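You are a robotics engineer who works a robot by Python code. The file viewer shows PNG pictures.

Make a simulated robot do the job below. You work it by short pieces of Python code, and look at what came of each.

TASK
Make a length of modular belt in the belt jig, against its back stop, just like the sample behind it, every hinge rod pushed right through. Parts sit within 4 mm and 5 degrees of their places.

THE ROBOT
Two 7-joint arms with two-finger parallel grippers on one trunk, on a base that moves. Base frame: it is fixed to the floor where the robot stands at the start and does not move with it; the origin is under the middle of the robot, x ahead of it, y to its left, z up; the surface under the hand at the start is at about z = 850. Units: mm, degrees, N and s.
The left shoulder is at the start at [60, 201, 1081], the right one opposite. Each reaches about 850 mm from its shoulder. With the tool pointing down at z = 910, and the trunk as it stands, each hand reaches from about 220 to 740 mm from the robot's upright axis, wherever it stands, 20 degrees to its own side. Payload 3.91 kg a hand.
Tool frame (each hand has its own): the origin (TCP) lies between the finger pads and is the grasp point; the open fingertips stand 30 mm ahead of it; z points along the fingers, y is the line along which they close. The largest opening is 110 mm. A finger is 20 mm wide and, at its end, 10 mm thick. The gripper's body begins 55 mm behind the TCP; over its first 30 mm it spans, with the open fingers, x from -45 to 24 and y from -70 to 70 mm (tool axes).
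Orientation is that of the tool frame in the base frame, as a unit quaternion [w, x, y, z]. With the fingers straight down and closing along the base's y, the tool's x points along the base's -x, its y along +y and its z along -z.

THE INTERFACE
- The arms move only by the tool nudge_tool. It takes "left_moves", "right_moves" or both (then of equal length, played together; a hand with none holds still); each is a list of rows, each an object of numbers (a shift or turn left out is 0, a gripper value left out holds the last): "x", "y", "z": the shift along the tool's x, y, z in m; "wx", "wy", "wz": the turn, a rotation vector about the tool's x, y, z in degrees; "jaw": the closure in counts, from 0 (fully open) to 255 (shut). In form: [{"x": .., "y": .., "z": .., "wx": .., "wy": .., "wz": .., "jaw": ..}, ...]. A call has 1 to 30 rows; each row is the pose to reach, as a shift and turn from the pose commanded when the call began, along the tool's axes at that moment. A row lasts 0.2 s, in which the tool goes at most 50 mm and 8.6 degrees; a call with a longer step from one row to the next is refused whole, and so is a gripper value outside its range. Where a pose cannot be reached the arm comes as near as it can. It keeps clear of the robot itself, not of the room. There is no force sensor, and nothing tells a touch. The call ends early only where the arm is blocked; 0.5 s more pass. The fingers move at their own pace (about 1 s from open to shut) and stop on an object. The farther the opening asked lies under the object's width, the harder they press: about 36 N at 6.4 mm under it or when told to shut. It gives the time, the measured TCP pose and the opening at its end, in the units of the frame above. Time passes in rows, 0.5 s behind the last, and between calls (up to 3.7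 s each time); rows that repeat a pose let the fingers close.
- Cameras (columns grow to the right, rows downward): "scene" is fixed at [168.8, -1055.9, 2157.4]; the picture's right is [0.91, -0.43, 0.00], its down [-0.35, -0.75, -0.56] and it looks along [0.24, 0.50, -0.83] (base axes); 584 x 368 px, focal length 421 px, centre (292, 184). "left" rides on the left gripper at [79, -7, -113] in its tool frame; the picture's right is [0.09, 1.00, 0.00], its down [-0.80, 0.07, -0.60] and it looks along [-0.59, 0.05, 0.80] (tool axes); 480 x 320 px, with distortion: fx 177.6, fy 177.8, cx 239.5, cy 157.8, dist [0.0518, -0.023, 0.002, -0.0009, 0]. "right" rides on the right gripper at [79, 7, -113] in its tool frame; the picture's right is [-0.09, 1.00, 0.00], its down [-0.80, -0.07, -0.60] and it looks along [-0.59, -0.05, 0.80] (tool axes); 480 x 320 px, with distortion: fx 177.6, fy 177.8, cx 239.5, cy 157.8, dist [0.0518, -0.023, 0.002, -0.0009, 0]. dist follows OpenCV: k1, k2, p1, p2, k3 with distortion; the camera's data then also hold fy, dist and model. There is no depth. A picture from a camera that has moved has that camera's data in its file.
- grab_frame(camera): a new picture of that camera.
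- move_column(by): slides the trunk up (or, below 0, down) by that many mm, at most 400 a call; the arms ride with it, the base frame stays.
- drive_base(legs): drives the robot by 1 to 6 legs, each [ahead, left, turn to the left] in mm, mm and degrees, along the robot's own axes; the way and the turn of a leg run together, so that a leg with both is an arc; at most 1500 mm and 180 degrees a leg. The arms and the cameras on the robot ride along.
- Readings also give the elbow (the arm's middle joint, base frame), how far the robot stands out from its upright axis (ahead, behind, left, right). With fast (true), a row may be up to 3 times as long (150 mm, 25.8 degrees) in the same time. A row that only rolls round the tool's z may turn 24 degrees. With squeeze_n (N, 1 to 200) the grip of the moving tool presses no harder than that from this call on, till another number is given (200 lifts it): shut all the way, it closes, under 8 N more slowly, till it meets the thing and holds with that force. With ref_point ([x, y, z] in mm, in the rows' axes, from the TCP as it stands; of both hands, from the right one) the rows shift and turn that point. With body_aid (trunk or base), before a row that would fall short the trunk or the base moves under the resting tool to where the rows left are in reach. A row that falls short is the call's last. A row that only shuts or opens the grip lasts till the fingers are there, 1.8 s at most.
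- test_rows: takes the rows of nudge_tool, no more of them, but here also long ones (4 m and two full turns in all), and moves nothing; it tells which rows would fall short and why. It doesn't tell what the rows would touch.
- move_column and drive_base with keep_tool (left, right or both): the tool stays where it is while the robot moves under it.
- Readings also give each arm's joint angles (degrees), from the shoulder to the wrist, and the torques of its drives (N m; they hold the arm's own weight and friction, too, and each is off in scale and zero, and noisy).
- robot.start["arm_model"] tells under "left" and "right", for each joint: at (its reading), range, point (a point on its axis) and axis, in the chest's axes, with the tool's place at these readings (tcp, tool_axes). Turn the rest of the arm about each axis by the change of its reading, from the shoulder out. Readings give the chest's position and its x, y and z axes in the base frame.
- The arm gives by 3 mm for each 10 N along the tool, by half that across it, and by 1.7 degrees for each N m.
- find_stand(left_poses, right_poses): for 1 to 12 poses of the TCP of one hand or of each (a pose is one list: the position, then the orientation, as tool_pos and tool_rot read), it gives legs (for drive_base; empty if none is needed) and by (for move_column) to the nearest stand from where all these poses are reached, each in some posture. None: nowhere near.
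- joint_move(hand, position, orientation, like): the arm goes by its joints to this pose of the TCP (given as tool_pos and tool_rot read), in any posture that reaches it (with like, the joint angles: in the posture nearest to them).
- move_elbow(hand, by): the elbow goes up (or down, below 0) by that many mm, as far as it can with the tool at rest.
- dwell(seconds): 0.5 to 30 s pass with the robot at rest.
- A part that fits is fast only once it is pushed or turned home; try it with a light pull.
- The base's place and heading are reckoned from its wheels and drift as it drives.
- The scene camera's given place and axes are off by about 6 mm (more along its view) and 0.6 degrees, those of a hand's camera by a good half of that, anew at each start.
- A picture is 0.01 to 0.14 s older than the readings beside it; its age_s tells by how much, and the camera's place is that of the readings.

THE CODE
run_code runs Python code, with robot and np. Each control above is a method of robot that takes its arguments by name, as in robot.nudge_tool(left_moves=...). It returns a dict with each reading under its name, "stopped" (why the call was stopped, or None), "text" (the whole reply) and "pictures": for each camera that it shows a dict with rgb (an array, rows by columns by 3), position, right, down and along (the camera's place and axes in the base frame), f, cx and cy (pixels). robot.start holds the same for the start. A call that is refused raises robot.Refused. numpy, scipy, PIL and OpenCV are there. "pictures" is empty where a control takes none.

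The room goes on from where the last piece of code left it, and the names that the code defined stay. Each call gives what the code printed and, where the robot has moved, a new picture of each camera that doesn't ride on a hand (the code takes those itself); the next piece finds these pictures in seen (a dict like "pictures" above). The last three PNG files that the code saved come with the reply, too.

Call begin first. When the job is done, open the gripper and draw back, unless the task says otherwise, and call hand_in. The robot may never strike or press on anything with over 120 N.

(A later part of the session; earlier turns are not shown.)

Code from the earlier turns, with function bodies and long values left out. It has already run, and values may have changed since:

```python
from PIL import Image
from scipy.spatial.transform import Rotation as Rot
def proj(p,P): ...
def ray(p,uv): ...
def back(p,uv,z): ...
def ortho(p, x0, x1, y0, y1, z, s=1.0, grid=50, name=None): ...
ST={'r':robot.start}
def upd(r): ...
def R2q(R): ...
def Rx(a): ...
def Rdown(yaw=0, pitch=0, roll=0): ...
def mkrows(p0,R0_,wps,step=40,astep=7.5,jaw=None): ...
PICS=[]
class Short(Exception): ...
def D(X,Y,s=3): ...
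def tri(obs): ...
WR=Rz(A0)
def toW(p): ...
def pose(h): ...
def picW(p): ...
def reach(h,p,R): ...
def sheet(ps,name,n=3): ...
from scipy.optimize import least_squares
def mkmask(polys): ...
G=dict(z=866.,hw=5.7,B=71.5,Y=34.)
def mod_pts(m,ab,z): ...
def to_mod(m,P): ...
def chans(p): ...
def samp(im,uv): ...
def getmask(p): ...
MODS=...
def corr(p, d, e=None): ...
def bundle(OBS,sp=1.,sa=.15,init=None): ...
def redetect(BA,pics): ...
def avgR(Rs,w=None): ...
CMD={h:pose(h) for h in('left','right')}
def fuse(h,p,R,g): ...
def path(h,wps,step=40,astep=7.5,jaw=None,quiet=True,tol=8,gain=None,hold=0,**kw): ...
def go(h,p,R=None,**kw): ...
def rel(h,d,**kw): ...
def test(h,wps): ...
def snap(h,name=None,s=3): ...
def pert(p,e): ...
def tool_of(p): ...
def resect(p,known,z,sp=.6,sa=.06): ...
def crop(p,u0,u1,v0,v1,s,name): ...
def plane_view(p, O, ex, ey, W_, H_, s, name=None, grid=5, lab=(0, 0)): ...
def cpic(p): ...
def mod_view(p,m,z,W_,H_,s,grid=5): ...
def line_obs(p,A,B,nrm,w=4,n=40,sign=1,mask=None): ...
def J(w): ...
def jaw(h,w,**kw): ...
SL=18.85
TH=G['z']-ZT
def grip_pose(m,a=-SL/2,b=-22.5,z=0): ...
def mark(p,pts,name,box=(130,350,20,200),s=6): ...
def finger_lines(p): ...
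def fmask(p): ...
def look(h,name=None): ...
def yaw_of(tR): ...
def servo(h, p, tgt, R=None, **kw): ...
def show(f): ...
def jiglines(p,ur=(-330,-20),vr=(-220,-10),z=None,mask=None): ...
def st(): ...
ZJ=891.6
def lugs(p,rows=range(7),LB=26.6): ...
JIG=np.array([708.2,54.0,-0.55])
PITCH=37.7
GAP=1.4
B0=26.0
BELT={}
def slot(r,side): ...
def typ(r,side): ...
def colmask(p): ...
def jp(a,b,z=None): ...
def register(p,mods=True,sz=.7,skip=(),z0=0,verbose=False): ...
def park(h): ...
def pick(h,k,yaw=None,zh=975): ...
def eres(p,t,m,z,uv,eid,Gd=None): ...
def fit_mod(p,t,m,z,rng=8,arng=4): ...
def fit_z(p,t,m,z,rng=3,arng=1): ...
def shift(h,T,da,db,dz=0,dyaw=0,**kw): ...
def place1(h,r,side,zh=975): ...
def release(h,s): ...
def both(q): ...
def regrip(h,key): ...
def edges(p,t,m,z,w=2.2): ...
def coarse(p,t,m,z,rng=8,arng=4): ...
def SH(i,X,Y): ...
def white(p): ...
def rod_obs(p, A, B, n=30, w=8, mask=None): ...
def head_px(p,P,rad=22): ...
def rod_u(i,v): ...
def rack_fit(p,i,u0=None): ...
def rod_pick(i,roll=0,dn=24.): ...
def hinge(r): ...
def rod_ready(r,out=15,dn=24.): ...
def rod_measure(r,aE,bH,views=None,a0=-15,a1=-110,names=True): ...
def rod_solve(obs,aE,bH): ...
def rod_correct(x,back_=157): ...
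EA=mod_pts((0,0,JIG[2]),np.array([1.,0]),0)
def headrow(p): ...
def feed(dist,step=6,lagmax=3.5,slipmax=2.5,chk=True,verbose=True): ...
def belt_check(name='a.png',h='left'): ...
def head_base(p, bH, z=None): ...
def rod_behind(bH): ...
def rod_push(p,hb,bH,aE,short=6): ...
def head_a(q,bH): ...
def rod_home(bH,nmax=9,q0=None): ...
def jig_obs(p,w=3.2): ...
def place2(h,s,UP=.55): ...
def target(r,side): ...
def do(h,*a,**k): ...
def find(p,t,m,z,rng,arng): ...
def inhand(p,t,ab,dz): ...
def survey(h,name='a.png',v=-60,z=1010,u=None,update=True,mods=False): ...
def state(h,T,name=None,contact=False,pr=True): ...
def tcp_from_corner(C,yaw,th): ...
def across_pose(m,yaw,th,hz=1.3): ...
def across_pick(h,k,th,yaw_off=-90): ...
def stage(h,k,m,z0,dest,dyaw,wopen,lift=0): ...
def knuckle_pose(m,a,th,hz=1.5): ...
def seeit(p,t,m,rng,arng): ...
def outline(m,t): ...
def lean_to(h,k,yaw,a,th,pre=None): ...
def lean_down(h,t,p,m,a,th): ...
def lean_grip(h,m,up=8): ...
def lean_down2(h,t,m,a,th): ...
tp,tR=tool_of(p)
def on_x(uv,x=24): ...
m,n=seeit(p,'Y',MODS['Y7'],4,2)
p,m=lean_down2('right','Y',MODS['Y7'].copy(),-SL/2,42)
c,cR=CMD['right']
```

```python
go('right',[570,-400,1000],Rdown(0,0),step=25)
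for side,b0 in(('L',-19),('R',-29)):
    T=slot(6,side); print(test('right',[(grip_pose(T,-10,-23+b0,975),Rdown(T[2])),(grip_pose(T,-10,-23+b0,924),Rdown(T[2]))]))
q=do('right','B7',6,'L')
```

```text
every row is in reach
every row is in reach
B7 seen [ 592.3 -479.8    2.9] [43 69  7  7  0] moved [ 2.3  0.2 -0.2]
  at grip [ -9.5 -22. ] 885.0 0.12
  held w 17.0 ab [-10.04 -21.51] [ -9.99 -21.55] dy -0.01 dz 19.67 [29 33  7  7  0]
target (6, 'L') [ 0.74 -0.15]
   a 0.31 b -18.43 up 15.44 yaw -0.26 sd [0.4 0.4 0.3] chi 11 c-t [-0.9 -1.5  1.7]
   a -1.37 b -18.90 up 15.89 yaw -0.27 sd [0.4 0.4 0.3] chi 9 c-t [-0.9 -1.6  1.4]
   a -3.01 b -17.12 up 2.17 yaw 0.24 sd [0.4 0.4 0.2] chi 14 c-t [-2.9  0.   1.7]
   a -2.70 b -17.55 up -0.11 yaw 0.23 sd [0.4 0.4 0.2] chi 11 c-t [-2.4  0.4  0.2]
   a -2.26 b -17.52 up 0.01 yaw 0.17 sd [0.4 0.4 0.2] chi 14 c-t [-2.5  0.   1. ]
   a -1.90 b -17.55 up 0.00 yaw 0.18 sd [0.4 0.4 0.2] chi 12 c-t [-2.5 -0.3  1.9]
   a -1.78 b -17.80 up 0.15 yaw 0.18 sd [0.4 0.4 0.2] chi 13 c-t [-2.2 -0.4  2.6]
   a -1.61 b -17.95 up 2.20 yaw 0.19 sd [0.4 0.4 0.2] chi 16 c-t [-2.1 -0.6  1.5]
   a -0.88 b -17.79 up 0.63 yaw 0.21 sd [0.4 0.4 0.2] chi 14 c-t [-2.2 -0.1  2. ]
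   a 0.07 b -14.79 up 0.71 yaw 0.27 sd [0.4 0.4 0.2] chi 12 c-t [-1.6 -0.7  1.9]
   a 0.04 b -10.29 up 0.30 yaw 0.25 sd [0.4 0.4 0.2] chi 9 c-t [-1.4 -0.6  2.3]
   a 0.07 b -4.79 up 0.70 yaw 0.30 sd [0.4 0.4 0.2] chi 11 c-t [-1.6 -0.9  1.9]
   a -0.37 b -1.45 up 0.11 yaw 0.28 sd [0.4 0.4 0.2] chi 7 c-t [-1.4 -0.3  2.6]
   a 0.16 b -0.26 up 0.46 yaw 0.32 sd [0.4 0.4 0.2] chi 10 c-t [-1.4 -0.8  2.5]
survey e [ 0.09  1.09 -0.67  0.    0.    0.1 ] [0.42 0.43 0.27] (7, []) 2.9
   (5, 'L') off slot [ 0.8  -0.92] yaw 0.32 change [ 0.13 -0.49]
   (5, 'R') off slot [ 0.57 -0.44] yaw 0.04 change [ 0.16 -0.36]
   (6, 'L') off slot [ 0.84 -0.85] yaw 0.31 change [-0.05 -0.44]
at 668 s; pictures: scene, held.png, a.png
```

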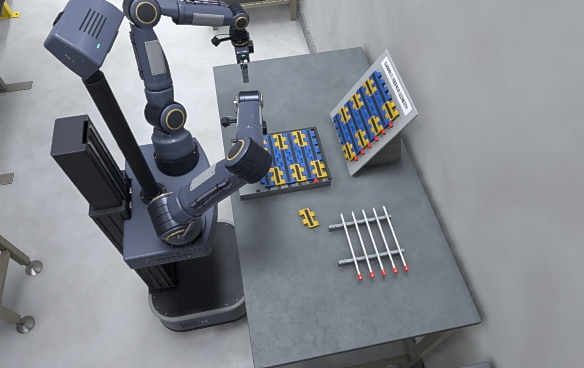

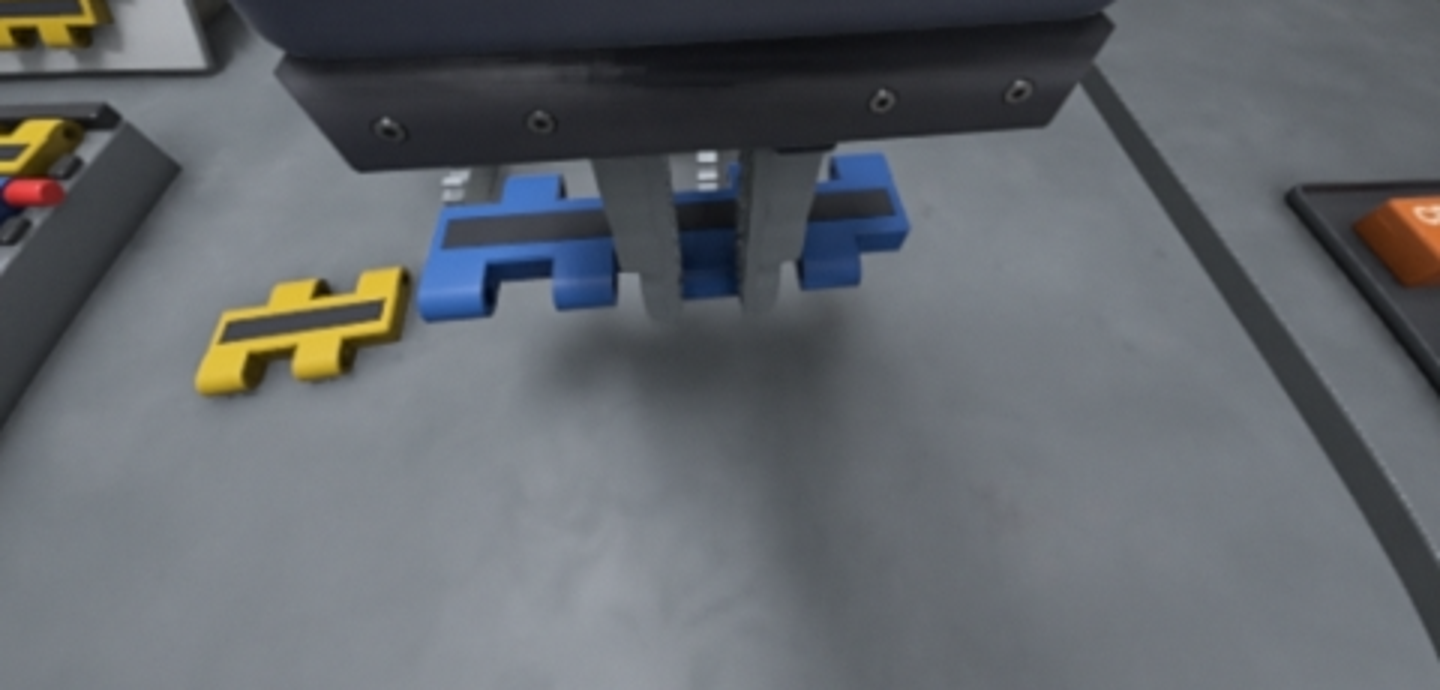

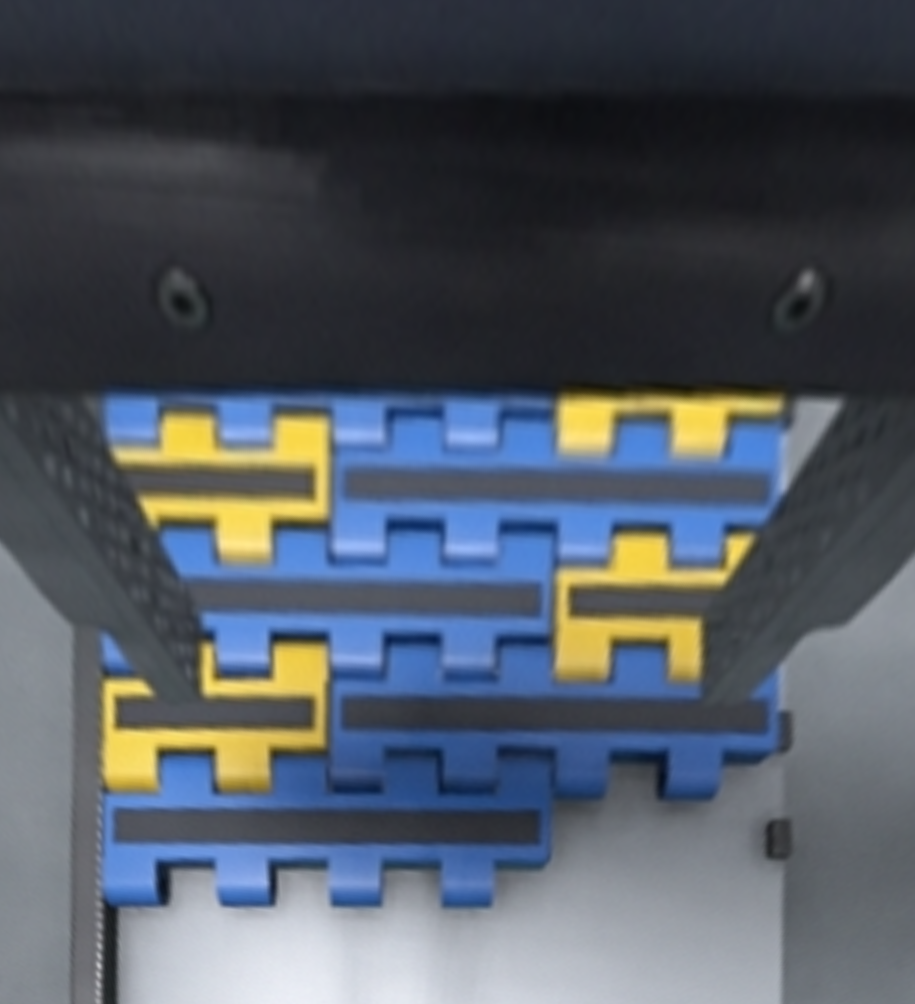

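```python
q=do('right','Y7',6,'R')
```

```text
Y7 seen [ 609.3 -302.3    7.4] [18 31  5  6  0] moved [-0.7 -2.3 -0.1]
  at grip [ -8.1 -22.8] 884.9 0.05
  held w 16.9 ab [-10.01 -21.52] [ -9.97 -21.58] dy -0.67 dz 19.94 [7 6 5 0 0]
target (6, 'R') [ 0.74 -0.51]
   a 3.29 b -26.81 up 14.82 yaw -0.06 sd [0.4 0.7 0.6] chi 22 c-t [-2.5 -2.5  2. ]
   a 0.30 b -29.44 up 15.08 yaw -0.04 sd [0.5 0.7 0.6] chi 25 c-t [-2.1 -1.9  1.7]
   a 1.11 b -28.47 up 2.64 yaw 0.03 sd [0.5 0.8 0.6] chi 18 c-t [-2.6 -2.   1.6]
   a 1.28 b -28.98 up 0.00 yaw 0.04 sd [0.5 0.8 0.6] chi 14 c-t [-2.6 -2.3  0.6]
   a 2.03 b -28.25 up -0.31 yaw 0.00 sd [0.5 0.8 0.6] chi 18 c-t [-3.2 -3.1  1.8]
   a 1.73 b -28.72 up 0.40 yaw -0.03 sd [0.5 0.8 0.6] chi 17 c-t [-2.7 -2.8  2. ]
   a 0.40 b -28.90 up 0.77 yaw 0.03 sd [0.5 0.8 0.6] chi 20 c-t [-2.6 -2.8  1.6]
   a -1.80 b -24.48 up 1.44 yaw 0.03 sd [0.4 0.4 0.4] chi 19 c-t [-2.1 -0.7  0.9]
   a -0.93 b -24.35 up 1.04 yaw 0.02 sd [0.4 0.4 0.4] chi 19 c-t [-2.2 -0.3  0.8]
   a -0.10 b -23.74 up 1.65 yaw 0.01 sd [0.4 0.4 0.4] chi 23 c-t [-2.8 -0.4 -0.1]
   a -0.07 b -20.69 up 0.30 yaw 0.04 sd [0.4 0.4 0.4] chi 16 c-t [-1.2 -0.3  0.6]
   a 0.54 b -12.89 up -0.12 yaw -0.05 sd [0.3 0.3 0.3] chi 17 c-t [-2.4 -0.9  1. ]
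   a 1.20 b -12.89 up 0.26 yaw -0.06 sd [0.3 0.3 0.3] chi 19 c-t [-2.4 -2.   1. ]
   a 0.27 b -13.38 up 0.98 yaw -0.06 sd [0.3 0.3 0.3] chi 17 c-t [-1.9 -2.   0.3]
   a -0.29 b -10.09 up 0.59 yaw -0.05 sd [0.3 0.3 0.3] chi 15 c-t [-1.9 -1.6  0.4]
   a -0.20 b -5.38 up 0.28 yaw -0.05 sd [0.3 0.3 0.3] chi 14 c-t [-1.5 -1.5  0.7]
   a -0.20 b -0.68 up 0.97 yaw -0.08 sd [0.3 0.3 0.3] chi 13 c-t [-2.  -1.4  0. ]
   a -0.31 b -0.66 up 0.83 yaw -0.09 sd [0.3 0.3 0.3] chi 13 c-t [-1.5 -1.2 -0.1]
   a -0.60 b -0.16 up 1.15 yaw -0.09 sd [0.3 0.3 0.3] chi 13 c-t [-1.4 -0.7 -0.4]
   a 0.14 b 0.05 up 0.64 yaw -0.07 sd [0.3 0.3 0.3] chi 12 c-t [-1.6 -1.1 -0.2]
survey e [ 0.53  0.52 -1.04  0.01  0.    0.02] [0.47 0.44 0.34] (5, []) 2.4
   (5, 'L') off slot [ 0.5  -0.88] yaw 0.12 change [-0.3   0.04]
   (5, 'R') off slot [ 0.24 -0.83] yaw -0.14 change [-0.25 -0.56]
   (6, 'L') off slot [ 0.64 -0.96] yaw 0.11 change [-0.2  -0.11]
   (6, 'R') off slot [-0.01 -0.78] yaw -0.44 change [-0.89 -0.33]
at 694 s; pictures: scene, held.png, a.png
```

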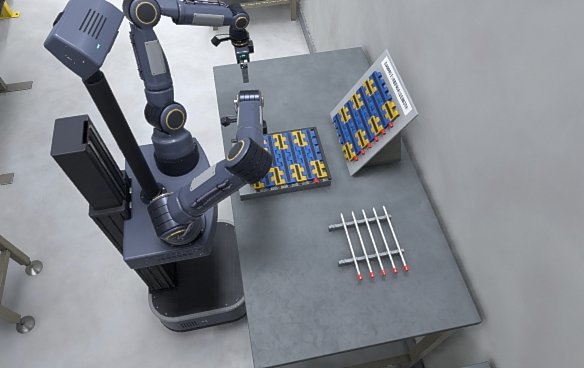

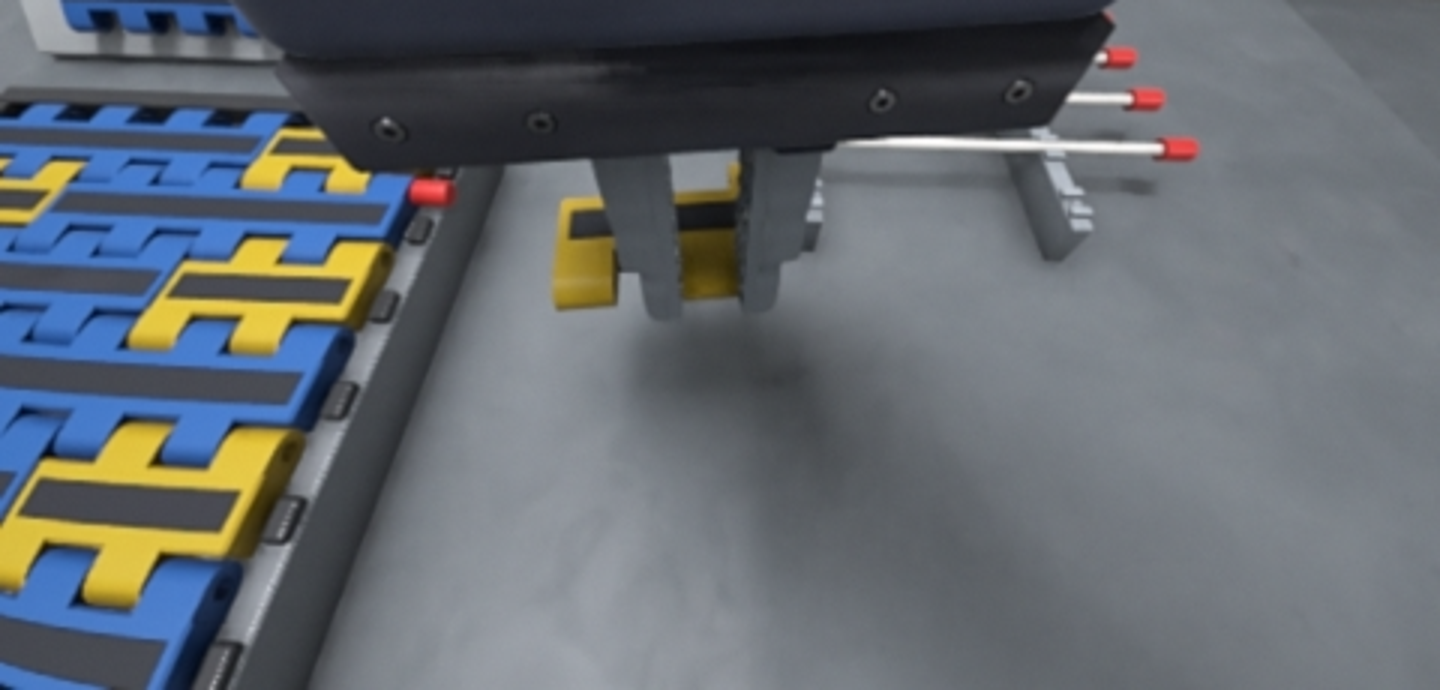

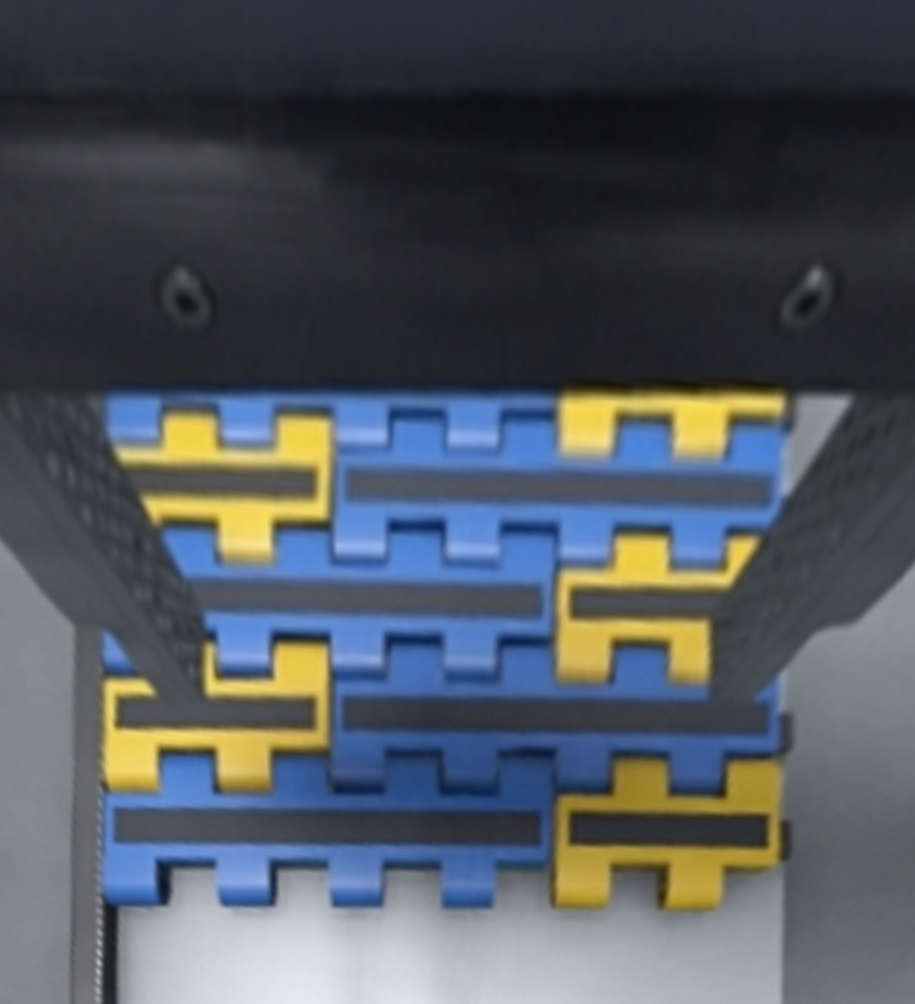

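```python
park('right')
def full_survey(h='left',name='a.png'):
    ps=[]
    for pp,RR in [([690,-80,1040],Rdown(0,0)),([590,-80,1030],Rdown(0,0)),([490,-80,1030],Rdown(0,0)),([600,-60,1110],Rdown(0,-22))]:
        go(h,pp,RR,jaw=0); ps.append(look(h))
    keys=sorted(BELT); qs=[register(p,sz=1.) for p in ps]; O=[jig_obs(q) for q in qs]; F=[]
    for j,q in enumerate(qs):
        q['inbelt']=True
        for i,k in enumerate(keys):
            uv=proj(q,mod_pts(BELT[k],np.array([0,0.]),ZJ+TH))
            if not(0<uv[0]<480 and 0<uv[1]<180): continue
            f=fit_mod(q,typ(*k),BELT[k],ZJ+TH,2,1)
            if f is None or f['rms']>.5 or min(f['n'][:2])<12: continue
            ok=f['eid']<4; F.append((j,i,f['t'],f['uv'][ok],f['eid'][ok],f['n']))
    n=len(ps); M0=np.array([BELT[k] for k in keys])
    def fun(x):
        E=x[:6*n].reshape(n,6); M=M0+x[6*n:].reshape(-1,3); Q=[pert(p,e) for p,e in zip(ps,E)]; rs=[]
        for j in range(n):
            for uv,ax,val,s in O[j]: rs.append((to_mod(JIG,back(Q[j],uv,ZJ).reshape(-1,3))[:,ax]-val)/(s*1.3))
        for j,i,t,uv,eid,nn in F:
            rs.append(eres(Q[j],t,M[i],ZJ+TH,uv,eid,dict(G,hw=5.96 if t=='B' else 5.75))/(.15*np.sqrt(nn[eid])))
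        return np.concatenate(rs+[(E/np.r_[2,2,1,.08,.08,.15]).ravel(),x[6*n:]/3])
    s=least_squares(fun,np.r_[np.concatenate([q['e'] for q in qs]),np.zeros(3*len(keys))],max_nfev=6)
    M=M0+s.x[6*n:].reshape(-1,3)
    for k,m in zip(keys,M): BELT[k]=m
    for r in range(7):
        print(r,'  '.join('%s a %5.2f b %5.2f yaw %5.2f'%(sd,*to_mod(slot(r,sd),BELT[(r,sd)]),BELT[(r,sd)][2]-JIG[2]) for sd in'LR'))
    for r in range(6):
        bs=[]
        for sl in range(12):
            rr=r if sl%2==0 else r+1; nl=8 if rr%2==0 else 4; sd='L' if sl<nl else 'R'; m=BELT[(rr,sd)]
            a=to_mod(slot(rr,sd),jp(-(sl+.5)*SL+.6-GAP,0))[0]
            bs.append(to_mod(JIG,mod_pts(m,np.array([a,-SL if rr==r else SL]),0))[1]+B0+SL+PITCH*r)
        print('hinge',r,'holes, right to left',np.round(bs[::-1],1))
    q=pert(ps[-1],s.x[6*(n-1):6*n]); ortho(q,400,730,-215,90,ZJ+TH,3.6,grid=0,name=name); return q
q=full_survey()
```

```text
0 L a  0.86 b -0.26 yaw -0.17  R a  1.44 b -0.03 yaw -0.08
1 L a  0.83 b  0.22 yaw -0.26  R a  1.19 b  0.02 yaw -0.10
2 L a  0.62 b  0.55 yaw -0.14  R a  0.21 b  0.07 yaw -0.03
3 L a  0.73 b  0.97 yaw -0.24  R a  0.17 b  0.23 yaw -0.40
4 L a  0.63 b  0.49 yaw -0.36  R a  0.50 b -0.25 yaw  0.06
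5 L a  0.51 b -0.62 yaw  0.09  R a  0.21 b -0.31 yaw -0.16
6 L a  0.63 b -0.56 yaw  0.15  R a -0.10 b -0.32 yaw -0.22
hinge 0 holes, right to left [-0.1 -0.  -0.   0.   0.  -0.4  0.1 -0.3  0.1 -0.2  0.3 -0.1]
hinge 1 holes, right to left [ 0.1 -0.1  0.1 -0.   0.4  0.1  0.5  0.1  0.6  0.2  0.7  0.3]
hinge 2 holes, right to left [-0.2  0.1  0.   0.1  0.3  0.4  0.6  0.5  0.9  0.6  1.   0.7]
hinge 3 holes, right to left [-0.2 -0.1 -0.3  0.2  0.1  0.4  0.3  0.7  0.5  0.9  0.8  1.1]
hinge 4 holes, right to left [-0.5 -0.2 -0.4 -0.3 -0.3  0.2 -0.2  0.4 -0.6  0.7 -0.6  0.9]
hinge 5 holes, right to left [-0.4 -0.4 -0.3 -0.3 -0.4 -0.2 -0.5 -0.1 -0.6 -0.6 -0.7 -0.7]
at 704 s; pictures: scene, a.png
```

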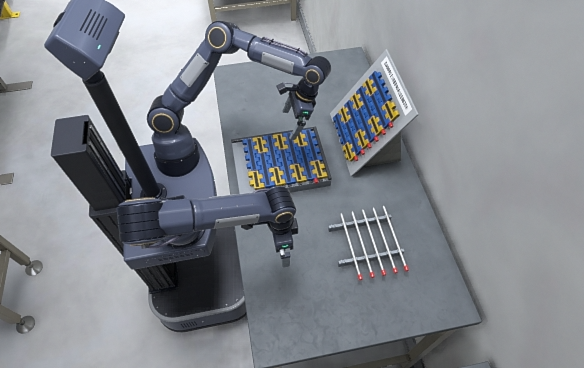

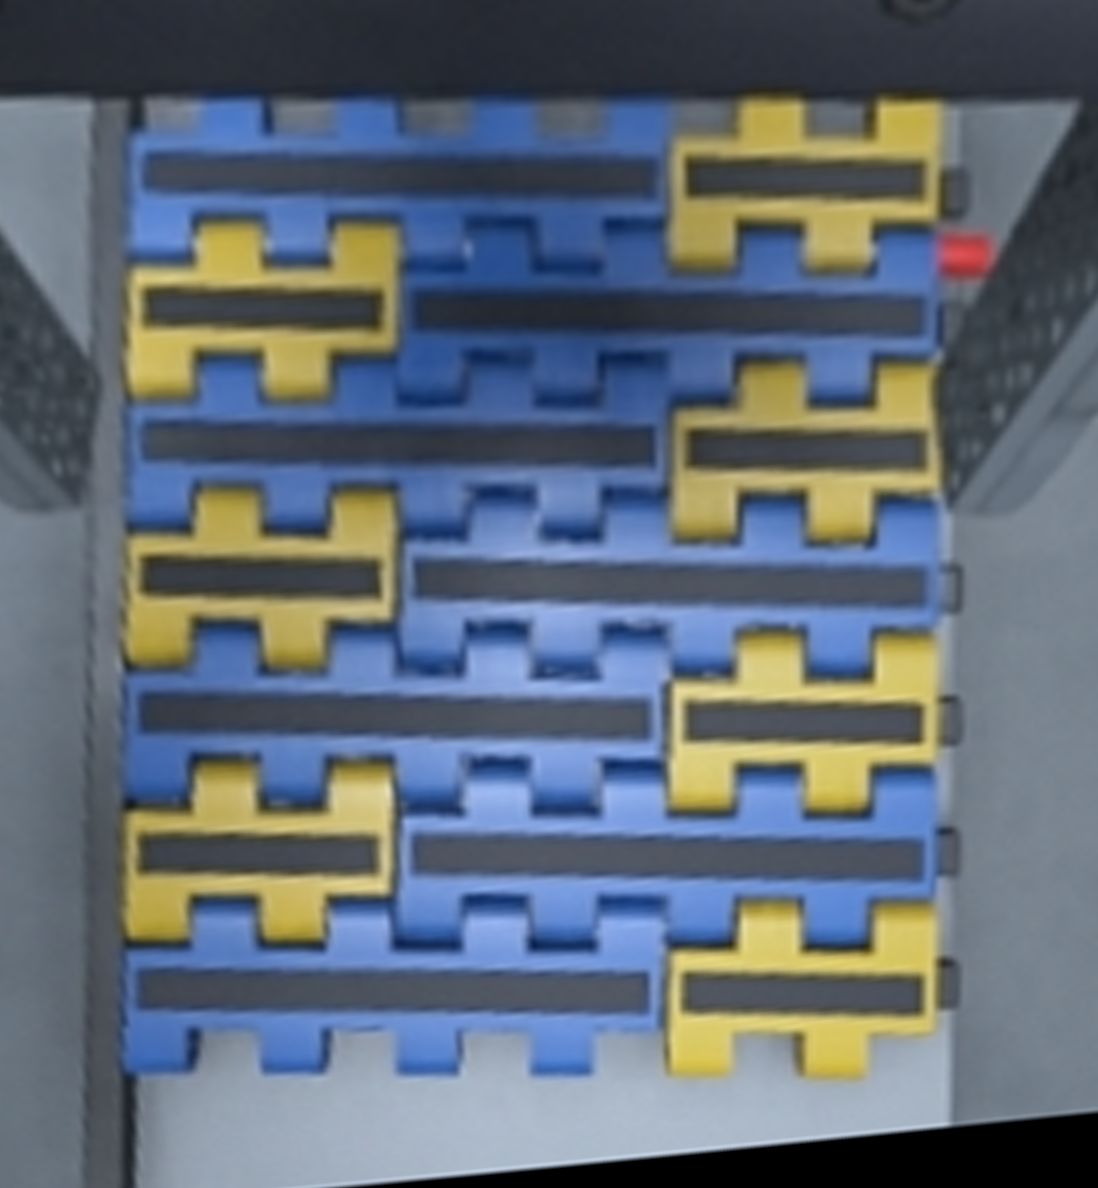

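```python
park('left')
def head_closeup(r,h='right',name='a.png'):
    P=jp(-225.5,-(B0+SL+PITCH*r)); dv=-7.5 if h=='right' else 7.4
    T_=[P[0]+48,P[1]+dv,948]
    go(h,[T_[0]-10,T_[1],1000],Rdown(0,40),jaw=0); go(h,T_,Rdown(0,40),step=20)
    p=look(h); uv=proj(p,P+[0,0,8]).round().astype(int)
    crop(p,uv[0]-70,uv[0]+70,max(0,uv[1]-35),max(0,uv[1]-35)+80,10,name); rel(h,(-10,0,50)); return p
p=head_closeup(0)
```

```text
at 711 s; pictures: scene, a.png
```

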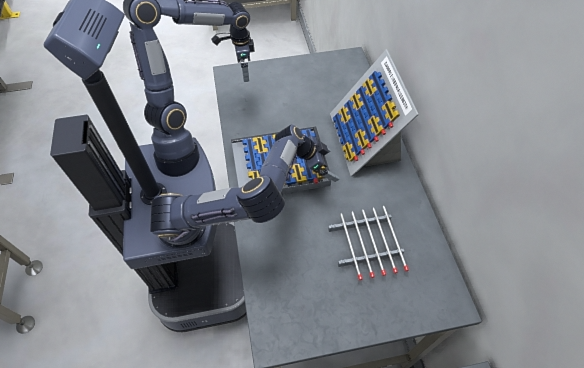

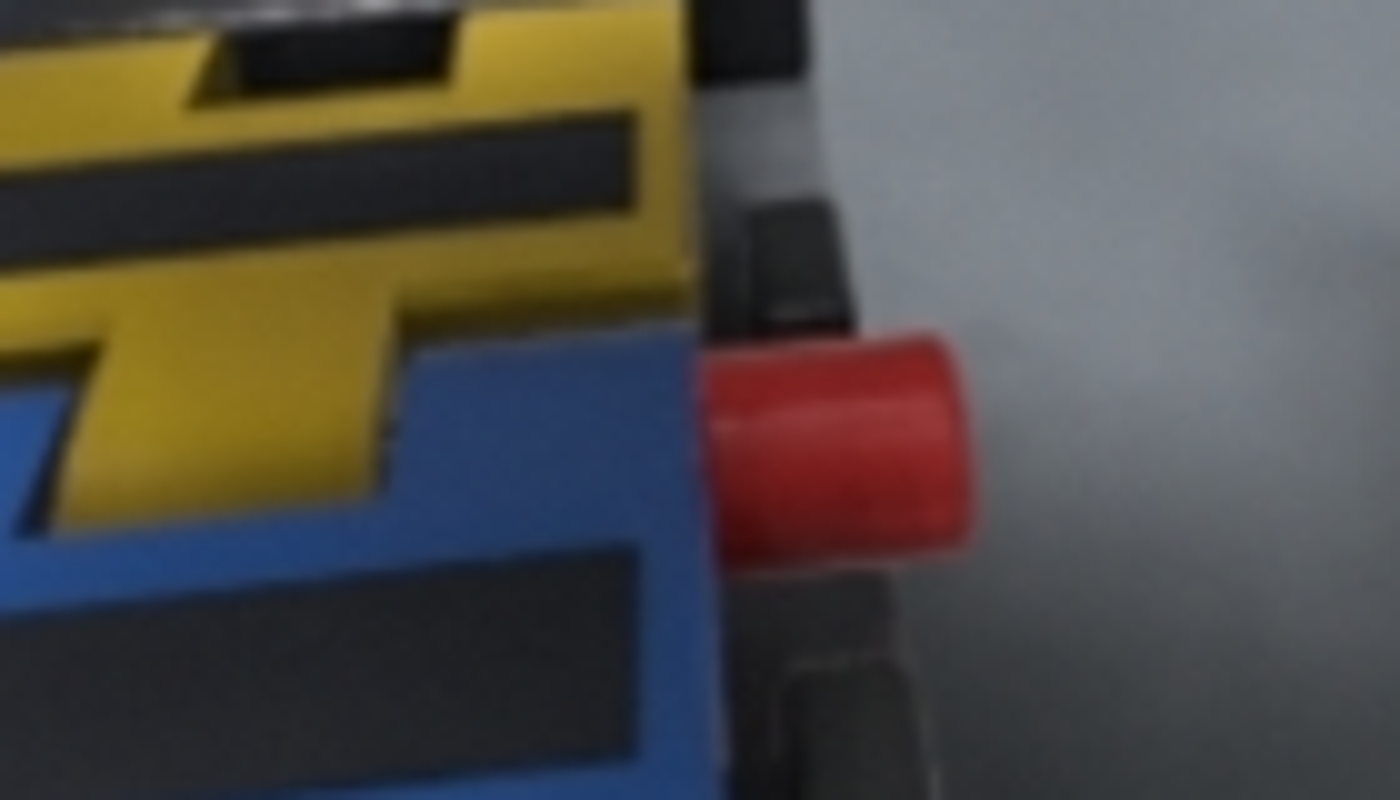

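```python
def rod_views(r,aE,bH):
    u=jp(aE,bH)[0]; vs=[([max(u-45,440),-125,968],Rdown(0,22)),([u+58,-125,985],Rdown(0,0))]
    return vs
def rod_align(r,i,roll=0):
    p=rod_pick(i,roll)
    aE,bH=rod_ready(r)
    c=CMD['left'][0]; v=rod_views(r,aE,bH)
    go('left',[v[0][0][0],20,1040],Rdown(0,10))
    for it in range(3):
        obs=rod_measure(r,aE,bH,views=v); x=rod_solve(obs,aE,bH)
        if min(len(o) for q,o in obs)<8: raise Short('rod not seen')
        if abs(x[0])<.7 and abs(x[1])<.7 and abs(x[2])<.45 and abs(x[3])<.45: break
        if np.abs(x).max()>6: raise Short('rod far off')
        rod_correct(x*.9); v=v[::-1]
    sheet([o[0] for o in obs],'a.png',1); im=Image.open('a.png'); im.resize((im.width*2,im.height*2),Image.BICUBIC).save('a.png')
    return aE,bH,x
aE,bH,x=rod_align(1,1)
```

```text
time: 715.2
left_tool_pos: [533.5, 147.6, 1077.7]
left_tool_rot: [-0.002, 0.122, 0.992, -0.001]
left_gripper_width: 110.3
left_joint angles: [38.1, 3.0, 16.9, 101.5, -20.7, 69.6, -15.2]
left_joint torques: [-1.77, -8.84, 2.62, -5.97, -0.01, 0.07, 0.07]
left_elbow: [241.1, 142.9, 1391.8]
right_tool_pos: [613.3, -462.9, 985.7]
right_tool_rot: [0.207, -0.231, 0.95, -0.027]
right_gripper_width: 21.7
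right_joint angles: [37.0, 56.5, 69.3, 92.2, 98.6, -64.2, -172.0]
right_joint torques: [-7.71, -15.67, 9.16, -1.56, -0.41, 0.43, 0.17]
right_elbow: [264.4, -639.5, 1196.9]
right hand out of reach, approached as far as the arm can: row 7 (row 7: joint 7 at its end (1 is at the shoulder); short by 5.0 mm and 2.0 degrees)
right joints allow a turn about the tool's z of: [360.0, 0.0]
trunk travel left (down, up): [-525.0, 65.0]
robot x, y, heading: [89.0, -158.5, -13.6]
stands out: [613.0, 287.0, 472.0, 503.0]
chest position: [91.4, -156.3, 1081.0]
chest axes: [[0.9709, -0.2394, -0.0018], [0.2394, 0.9709, -0.0002], [0.0018, -0.0003, 1.0]]
Traceback (most recent call last):
  File "code97", line 18, in <module>
    aE,bH,x=rod_align(1,1)
            ~~~~~~~~~^^^^^
  File "code97", line 6, in rod_align
    p=rod_pick(i,roll)
  File "code52", line 7, in rod_pick
    path(h,[([c[0],c[1],max(c[2],965)],CMD[h][1]),(tcp(rod_u(i,VG),60),R)],jaw=J(22))
    ~~~~^^^^^^^^^^^^^^^^^^^^^^^^^^^^^^^^^^^^^^^^^^^^^^^^^^^^^^^^^^^^^^^^^^^^^^^^^^^^^
  File "code19", line 28, in path
    CMD[h]=(p1,R1); print(r['text']); raise Short(str(e))
                                      ^^^^^^^^^^^^^^^^^^^
Short: [-13.15056777 158.75843831  17.1       ]
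at 715 s; pictures: scene
```

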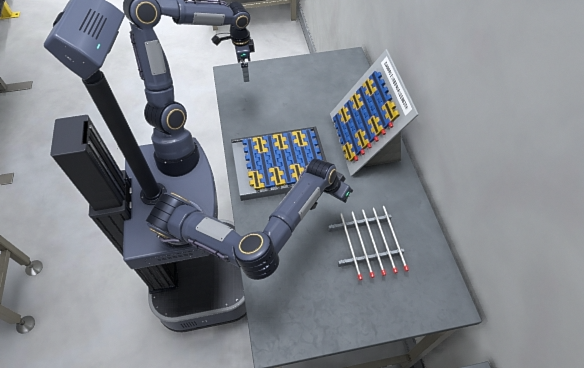

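```python
c,cR=CMD['right']; print(c,test('right',[([600,-400,1130],cR)]))
def jm(h,P,R,like):
    r=upd(robot.joint_move(hand=h,position=[float(x) for x in WR@np.asarray(P,float)],orientation=R2q(WR@R),like=like))
    CMD[h]=(np.asarray(P,float),R); p1,R1=pose(h); print(p1.round(1),r[h+'_joint angles'],r['stopped']); fuse(h,p1,R1,.3)
go('right',[600,-400,1130],cR,step=25)
print(ST['r']['right_joint angles'])
```

```text
[ 706.01379138 -303.24548864  985.7       ] right hand would fall short: row 1, 2 (row 1: joint 7 at its end (1 is at the shoulder); short by 53.0 mm and 0.0 degrees; another posture of the arm reaches the last pose; with body_aid the robot looks for a place from which the rows are in reach)
time: 716.3
left_tool_pos: [533.6, 147.6, 1077.5]
left_tool_rot: [-0.003, 0.122, 0.992, -0.001]
left_gripper_width: 110.3
left_joint angles: [38.1, 3.2, 16.9, 101.6, -20.8, 69.3, -15.1]
left_joint torques: [-2.08, -8.95, 2.75, -6.13, -0.02, 0.14, 0.08]
left_elbow: [239.3, 142.5, 1394.4]
right_tool_pos: [578.7, -483.5, 1024.3]
right_tool_rot: [0.209, -0.223, 0.952, -0.027]
right_gripper_width: 21.7
right_joint angles: [46.1, 61.6, 87.6, 96.6, 93.2, -78.4, -172.1]
right_joint torques: [-7.63, -14.7, 9.18, -1.29, -0.4, 0.42, 0.18]
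right_elbow: [240.7, -665.5, 1160.5]
right hand out of reach, approached as far as the arm can: row 3 (row 3: joint 7 at its end (1 is at the shoulder); short by 11.0 mm and 1.0 degrees)
right joints allow a turn about the tool's z of: [350.0, 0.0]
trunk travel left (down, up): [-525.0, 65.0]
robot x, y, heading: [89.0, -158.5, -13.5]
stands out: [584.0, 287.0, 472.0, 528.0]
chest position: [91.1, -157.5, 1082.0]
chest axes: [[0.9709, -0.2393, -0.0018], [0.2393, 0.971, -0.0001], [0.0018, -0.0004, 1.0]]
Traceback (most recent call last):
  File "code98", line 6, in <module>
    go('right',[600,-400,1130],cR,step=25)
    ~~^^^^^^^^^^^^^^^^^^^^^^^^^^^^^^^^^^^^
  File "code19", line 32, in go
    def go(h,p,R=None,**kw): return path(h,[(p,CMD[h][1] if R is None else R)],**kw)
                                    ~~~~^^^^^^^^^^^^^^^^^^^^^^^^^^^^^^^^^^^^^^^^^^^^
  File "code19", line 28, in path
    CMD[h]=(p1,R1); print(r['text']); raise Short(str(e))
                                      ^^^^^^^^^^^^^^^^^^^
Short: [  77.32633452   68.49588756 -105.7       ]
at 716 s; pictures: scene
```

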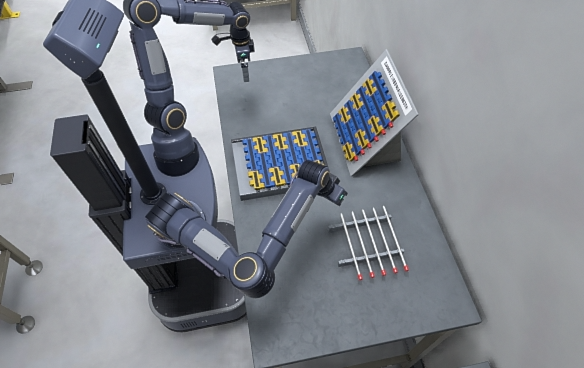

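```python
c,cR=CMD['right']
R1=cR@Rot.from_rotvec([0,0,45],degrees=True).as_matrix()
wp=[(c+[0,0,10],R1),([610,-390,1140],R1)]
t=test('right',wp); print(t)
if t.startswith('every'):
    path('right',wp,step=25); print(ST['r']['right_joint angles'],ST['r']['right_elbow'],pose('right')[0])
```

```text
every row is in reach
[59.9, 47.7, 105.0, 96.4, 110.4, -87.7, -135.4] [154.2, -671.2, 1219.8] [ 609.43591715 -391.32502206 1141.2       ]
at 719 s; pictures: scene
```

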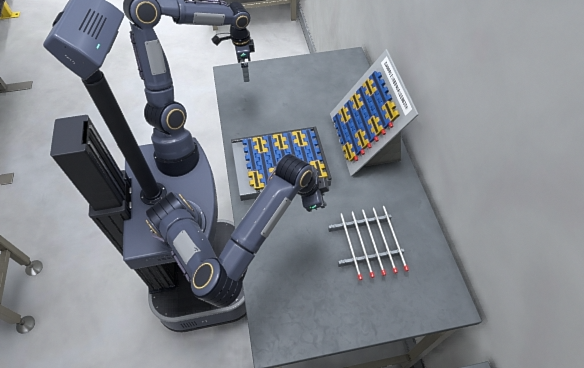

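```python
jm('right',[520,-420,1130],Rdown(0),[10,10,0,100,-17,70,0])
print(ST['r']['text'])
for i in range(3):
    go('right',[520+(i%2)*65,-420,1130-30*i],Rdown(20*i),quiet=False,gain=.5)
```

```text
[ 520.7 -419.4 1130.4] [3.9, 5.1, 5.3, 97.2, -20.9, 79.0, 5.5] None
time: 724.0
left_tool_pos: [533.7, 147.6, 1077.6]
left_tool_rot: [-0.002, 0.122, 0.992, -0.001]
left_gripper_width: 110.3
left_joint angles: [38.1, 3.2, 16.9, 101.3, -20.8, 69.6, -15.0]
left_joint torques: [-1.87, -9.25, 2.63, -5.87, -0.03, 0.06, 0.07]
left_elbow: [241.1, 145.7, 1394.9]
right_tool_pos: [405.6, -531.5, 1130.4]
right_tool_rot: [-0.002, 0.119, 0.993, 0.001]
right_gripper_width: 21.7
right_joint angles: [3.9, 5.1, 5.3, 97.2, -20.9, 79.0, 5.5]
right_joint torques: [-3.95, -7.31, 3.42, -4.97, -0.21, -0.1, 0.12]
right_elbow: [102.2, -486.9, 1394.0]
trunk travel left (down, up): [-525.0, 65.0]
robot x, y, heading: [89.0, -158.5, -13.5]
stands out: [441.0, 287.0, 473.0, 382.0]
chest position: [91.5, -156.7, 1079.2]
chest axes: [[0.9709, -0.2394, -0.0012], [0.2394, 0.9709, -0.0002], [0.0012, -0.0001, 1.0]]
right at [ 520.7 -419.4 1130.2] err [0.7 0.6 0.2] [0.09 0.24 0.13] w 21.7 stop None
right at [ 583.5 -419.  1101. ] err [-1.5  1.   1. ] [-0.12 -0.4  -0.13] w 21.7 stop None
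right at [ 517.5 -421.1 1068.8] err [-2.5 -1.1 -1.2] [-0.05  0.1   0.15] w 21.7 stop None
at 726 s; pictures: scene
```

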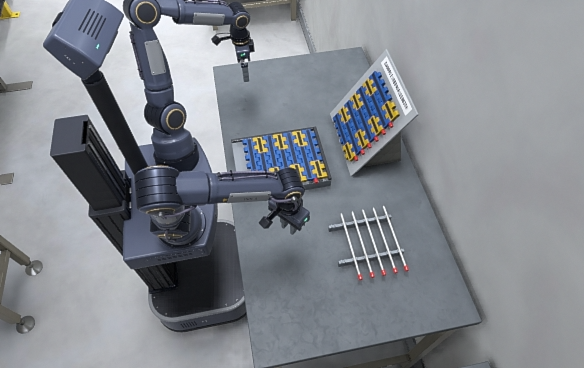

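```python
_path=path
def path(h,wps,*a,**k):
    p0,R0_=CMD[h]
    if max(np.linalg.norm(np.asarray(w[0],float)-p0) for w in wps)>60 or np.linalg.norm(Rot.from_matrix(R0_.T@wps[-1][1]).as_rotvec(degrees=True))>12:
        t=test(h,[(np.asarray(w[0],float),w[1]) for w in wps])
        if not t.startswith('every'): raise Short('not run: '+t)
    return _path(h,wps,*a,**k)
aE,bH,x=rod_align(1,1)
print(ST['r']['right_joint angles'],ST['r']['left_joint angles'])
```

```text
rack {'u': np.float64(715.91), 'yaw': np.float64(-0.64), 'n': np.int64(25), 'vr': array([-540., -449.]), 'hv': np.float64(-550.51), 'wd': np.float64(5.75)}
  off [-0.37 -0.98  1.  ] yaw 0.53 18
width 5.1
hinge ends [[-225.27, -82.67], [-226.11, -82.5]]
  view [ 0.2  0.8 -0.6  0.1  0.   0. ] (1, [(0, 'L'), (0, 'R'), (1, 'L'), (1, 'R'), (2, 'L'), (2, 'R'), (3, 'L'), (3, 'R'), (4, 'L'), (4, 'R')]) 38 17
  view [-1.7  1.3 -0.3 -0.  -0.  -0. ] (1, [(0, 'L'), (0, 'R'), (1, 'L'), (1, 'R'), (2, 'L'), (2, 'R')]) 19 40
rod at entrance: db 0.45 dz 3.10 ; 100 mm back it is further by db 0.24 dz -1.71 ; rms 0.04
  view [-0.2  2.   0.6  0.1 -0.  -0. ] (1, [(0, 'L'), (0, 'R'), (1, 'L'), (1, 'R'), (2, 'L'), (2, 'R')]) 20 40
  view [-0.3  1.1  0.6  0.2 -0.   0. ] (0, [(0, 'L'), (0, 'R'), (1, 'L'), (1, 'R'), (2, 'L'), (2, 'R'), (3, 'L'), (3, 'R'), (4, 'L'), (4, 'R')]) 48 17
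rod at entrance: db 1.21 dz -0.09 ; 100 mm back it is further by db -0.68 dz -0.07 ; rms 0.04
  view [-0.7  1.2  0.5  0.1  0.   0. ] (1, [(0, 'L'), (0, 'R'), (1, 'L'), (1, 'R'), (2, 'L'), (2, 'R'), (3, 'L'), (3, 'R'), (4, 'L'), (4, 'R')]) 42 16
  view [ 0.1  2.   0.   0.  -0.  -0. ] (1, [(0, 'L'), (0, 'R'), (1, 'L'), (1, 'R'), (2, 'L'), (2, 'R')]) 19 40
rod at entrance: db 1.11 dz -0.98 ; 100 mm back it is further by db 0.04 dz 0.29 ; rms 0.04
[2.7, 39.1, 8.0, 95.8, -33.8, 51.6, -63.3] [-9.2, 57.2, 28.6, 67.4, -43.1, 75.4, 45.3]
at 746 s; pictures: scene, a.png
```

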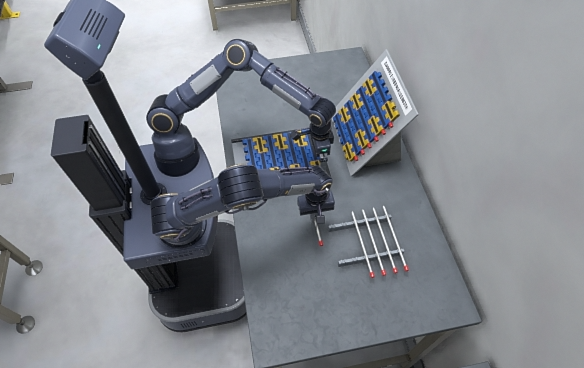

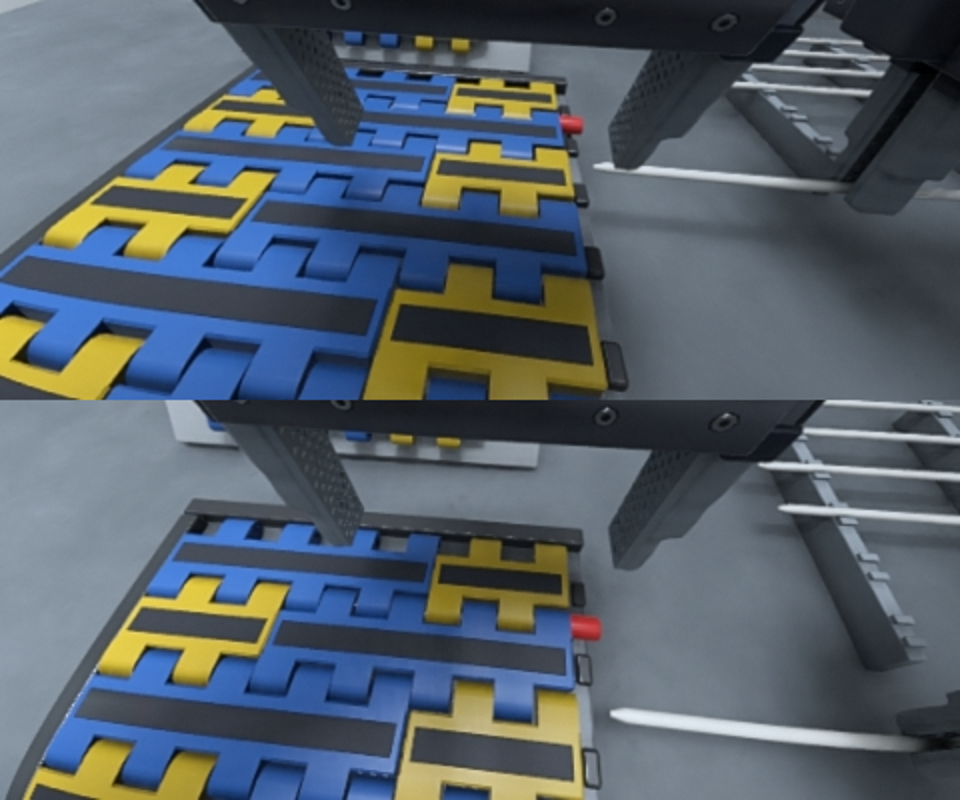

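```python
def rod_feed(r,aE,bH):
    u=jp(aE,bH)[0]
    go('left',[u+45,10,1010],Rdown(0,0))
    aT=to_mod(JIG,pose('right')[0])[0]; print('tool a',round(aT,1))
    feed(30,step=5,lagmax=5); 
    aT=to_mod(JIG,CMD['right'][0])[0]; off=(pose('right')[0]-CMD['right'][0])@EA
    feed(-251.5-aT-np.clip(off,-1.5,1.5),step=6.5,lagmax=5)
    print(to_mod(JIG,pose('right')[0]).round(1))
    return belt_check()
q=rod_feed(1,aE,bH)
p,hb=rod_behind(bH)
```

```text
tool a -384.5
[(5, -0.3, 0.0), (10, -0.4, 0.0), (15, -0.3, 0.0), (20, 0.1, 0.0), (25, 0.6, 0.0), (30, -0.5, 0.0)]
[(6, 0.7, 0.0), (13, 0.0, 0.0), (20, 0.8, 0.0), (26, 1.0, 0.0), (32, 0.1, 0.0), (39, -0.6, 0.0), (46, 0.1, 0.0), (52, 1.1, 0.0), (58, 1.7, 0.0), (65, 0.6, 0.0), (72, 1.2, 0.0), (78, 0.6, 0.0), (84, 1.6, 0.0), (91, -0.6, 0.0), (98, 1.3, 0.0), (102, 1.9, 0.0)]
[-253.4  -84. ]
   (0, 'L') change [-0.04  0.43] 0.49
   (0, 'R') change [-0.01  0.54] -0.09
   (1, 'L') change [-0.32  0.24] 0.4
   (1, 'R') change [ 0.13 -0.33] 0.08
   (2, 'L') change [-0.43 -0.49] -0.4
   (2, 'R') change [ 0.67 -0.39] 0.08
head base/end (np.float64(-336.5), np.float64(-356.0)) centre [-343.4  -83.6] tool [-367.3  -81.9] 952.3
at 764 s; pictures: scene, a.png
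```

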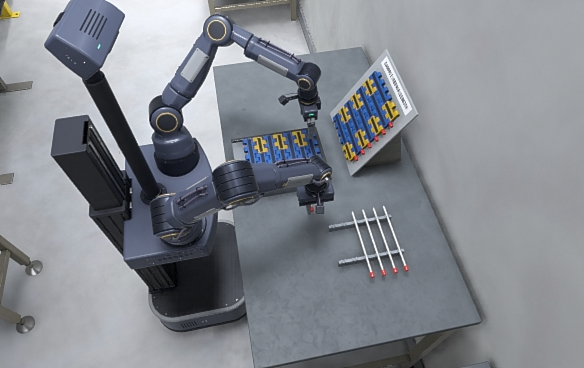

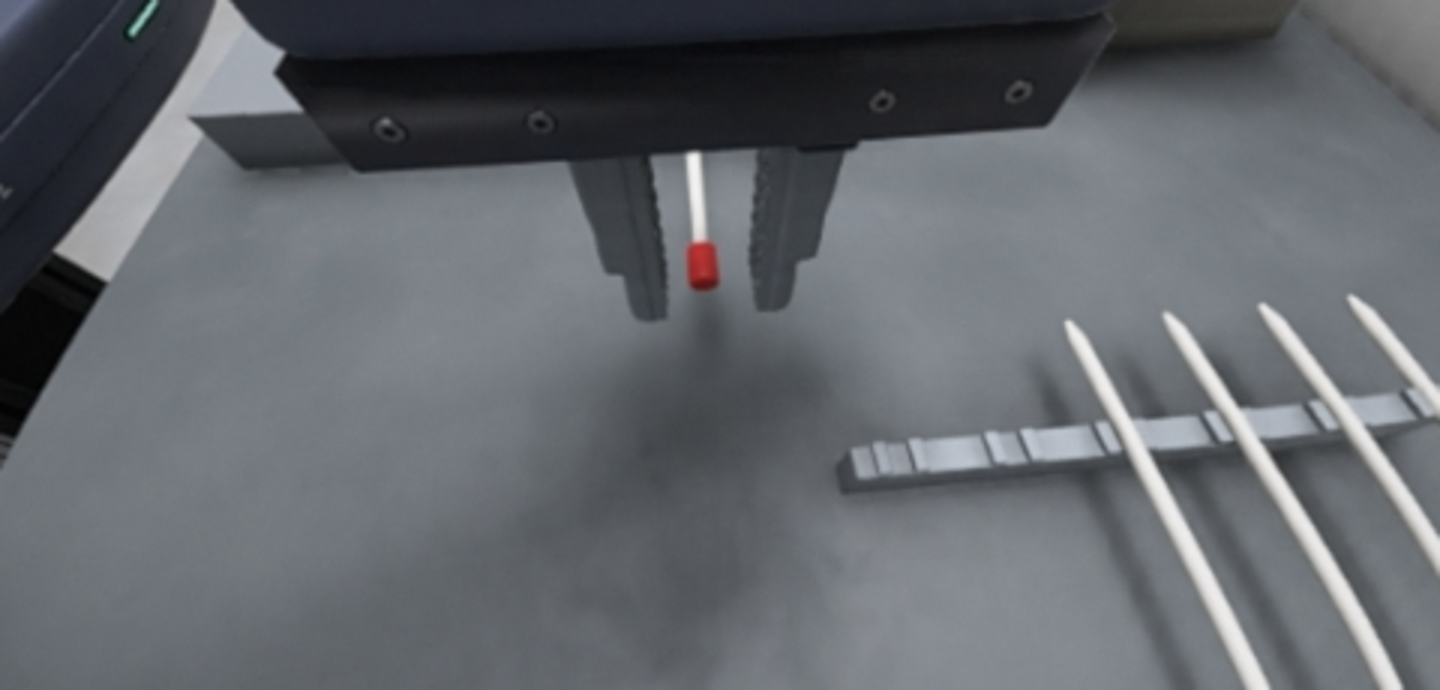

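```python
def rod_home(bH,nmax=10,q0=None):
    q0=register(look('left'),sz=1.); log=[]; a_prev=head_a(q0,bH); still=0; c0=CMD['right'][0]
    for i in range(nmax):
        rel('right',EA*1.5,tol=20); p=look('left'); q=dict(q0); q['rgb']=p['rgb']; a=head_a(q,bH)
        log.append((round(float(to_mod(JIG,CMD['right'][0])[0]),1),round(float(to_mod(JIG,pose('right')[0])[0]),1),round(float(a),2)))
        still=still+1 if a-a_prev<.3 else 0; a_prev=a
        if still>=4: break
    print(log)
rod_push(p,hb,bH,-225)
print(to_mod(JIG,pose('right')[0]),pose('right')[0][2])
q=look('left','a.png')
```

```text
[(5, 1.5, 0.0), (10, 1.0, 0.0), (15, 0.8, 0.0), (20, 1.2, 0.0), (25, 0.6, 0.0), (30, 1.6, 0.0), (35, 1.5, 0.0), (40, 0.5, 0.0), (45, 1.4, 0.0), (50, 2.9, 0.0), (55, 0.3, 0.0), (60, -0.2, 0.0), (65, -0.0, 0.0), (70, 0.3, 0.0), (75, -0.1, 0.0), (80, 1.7, 0.0), (85, 0.4, 0.0), (90, 1.0, 0.0), (95, 3.0, 0.0), (100, -0.9, 0.0), (105, 0.3, 0.0), (110, 0.6, 0.0), (110, 0.1, 0.0)]
[-257.26382501  -85.23604874] 918.3
at 781 s; pictures: scene, a.png
```

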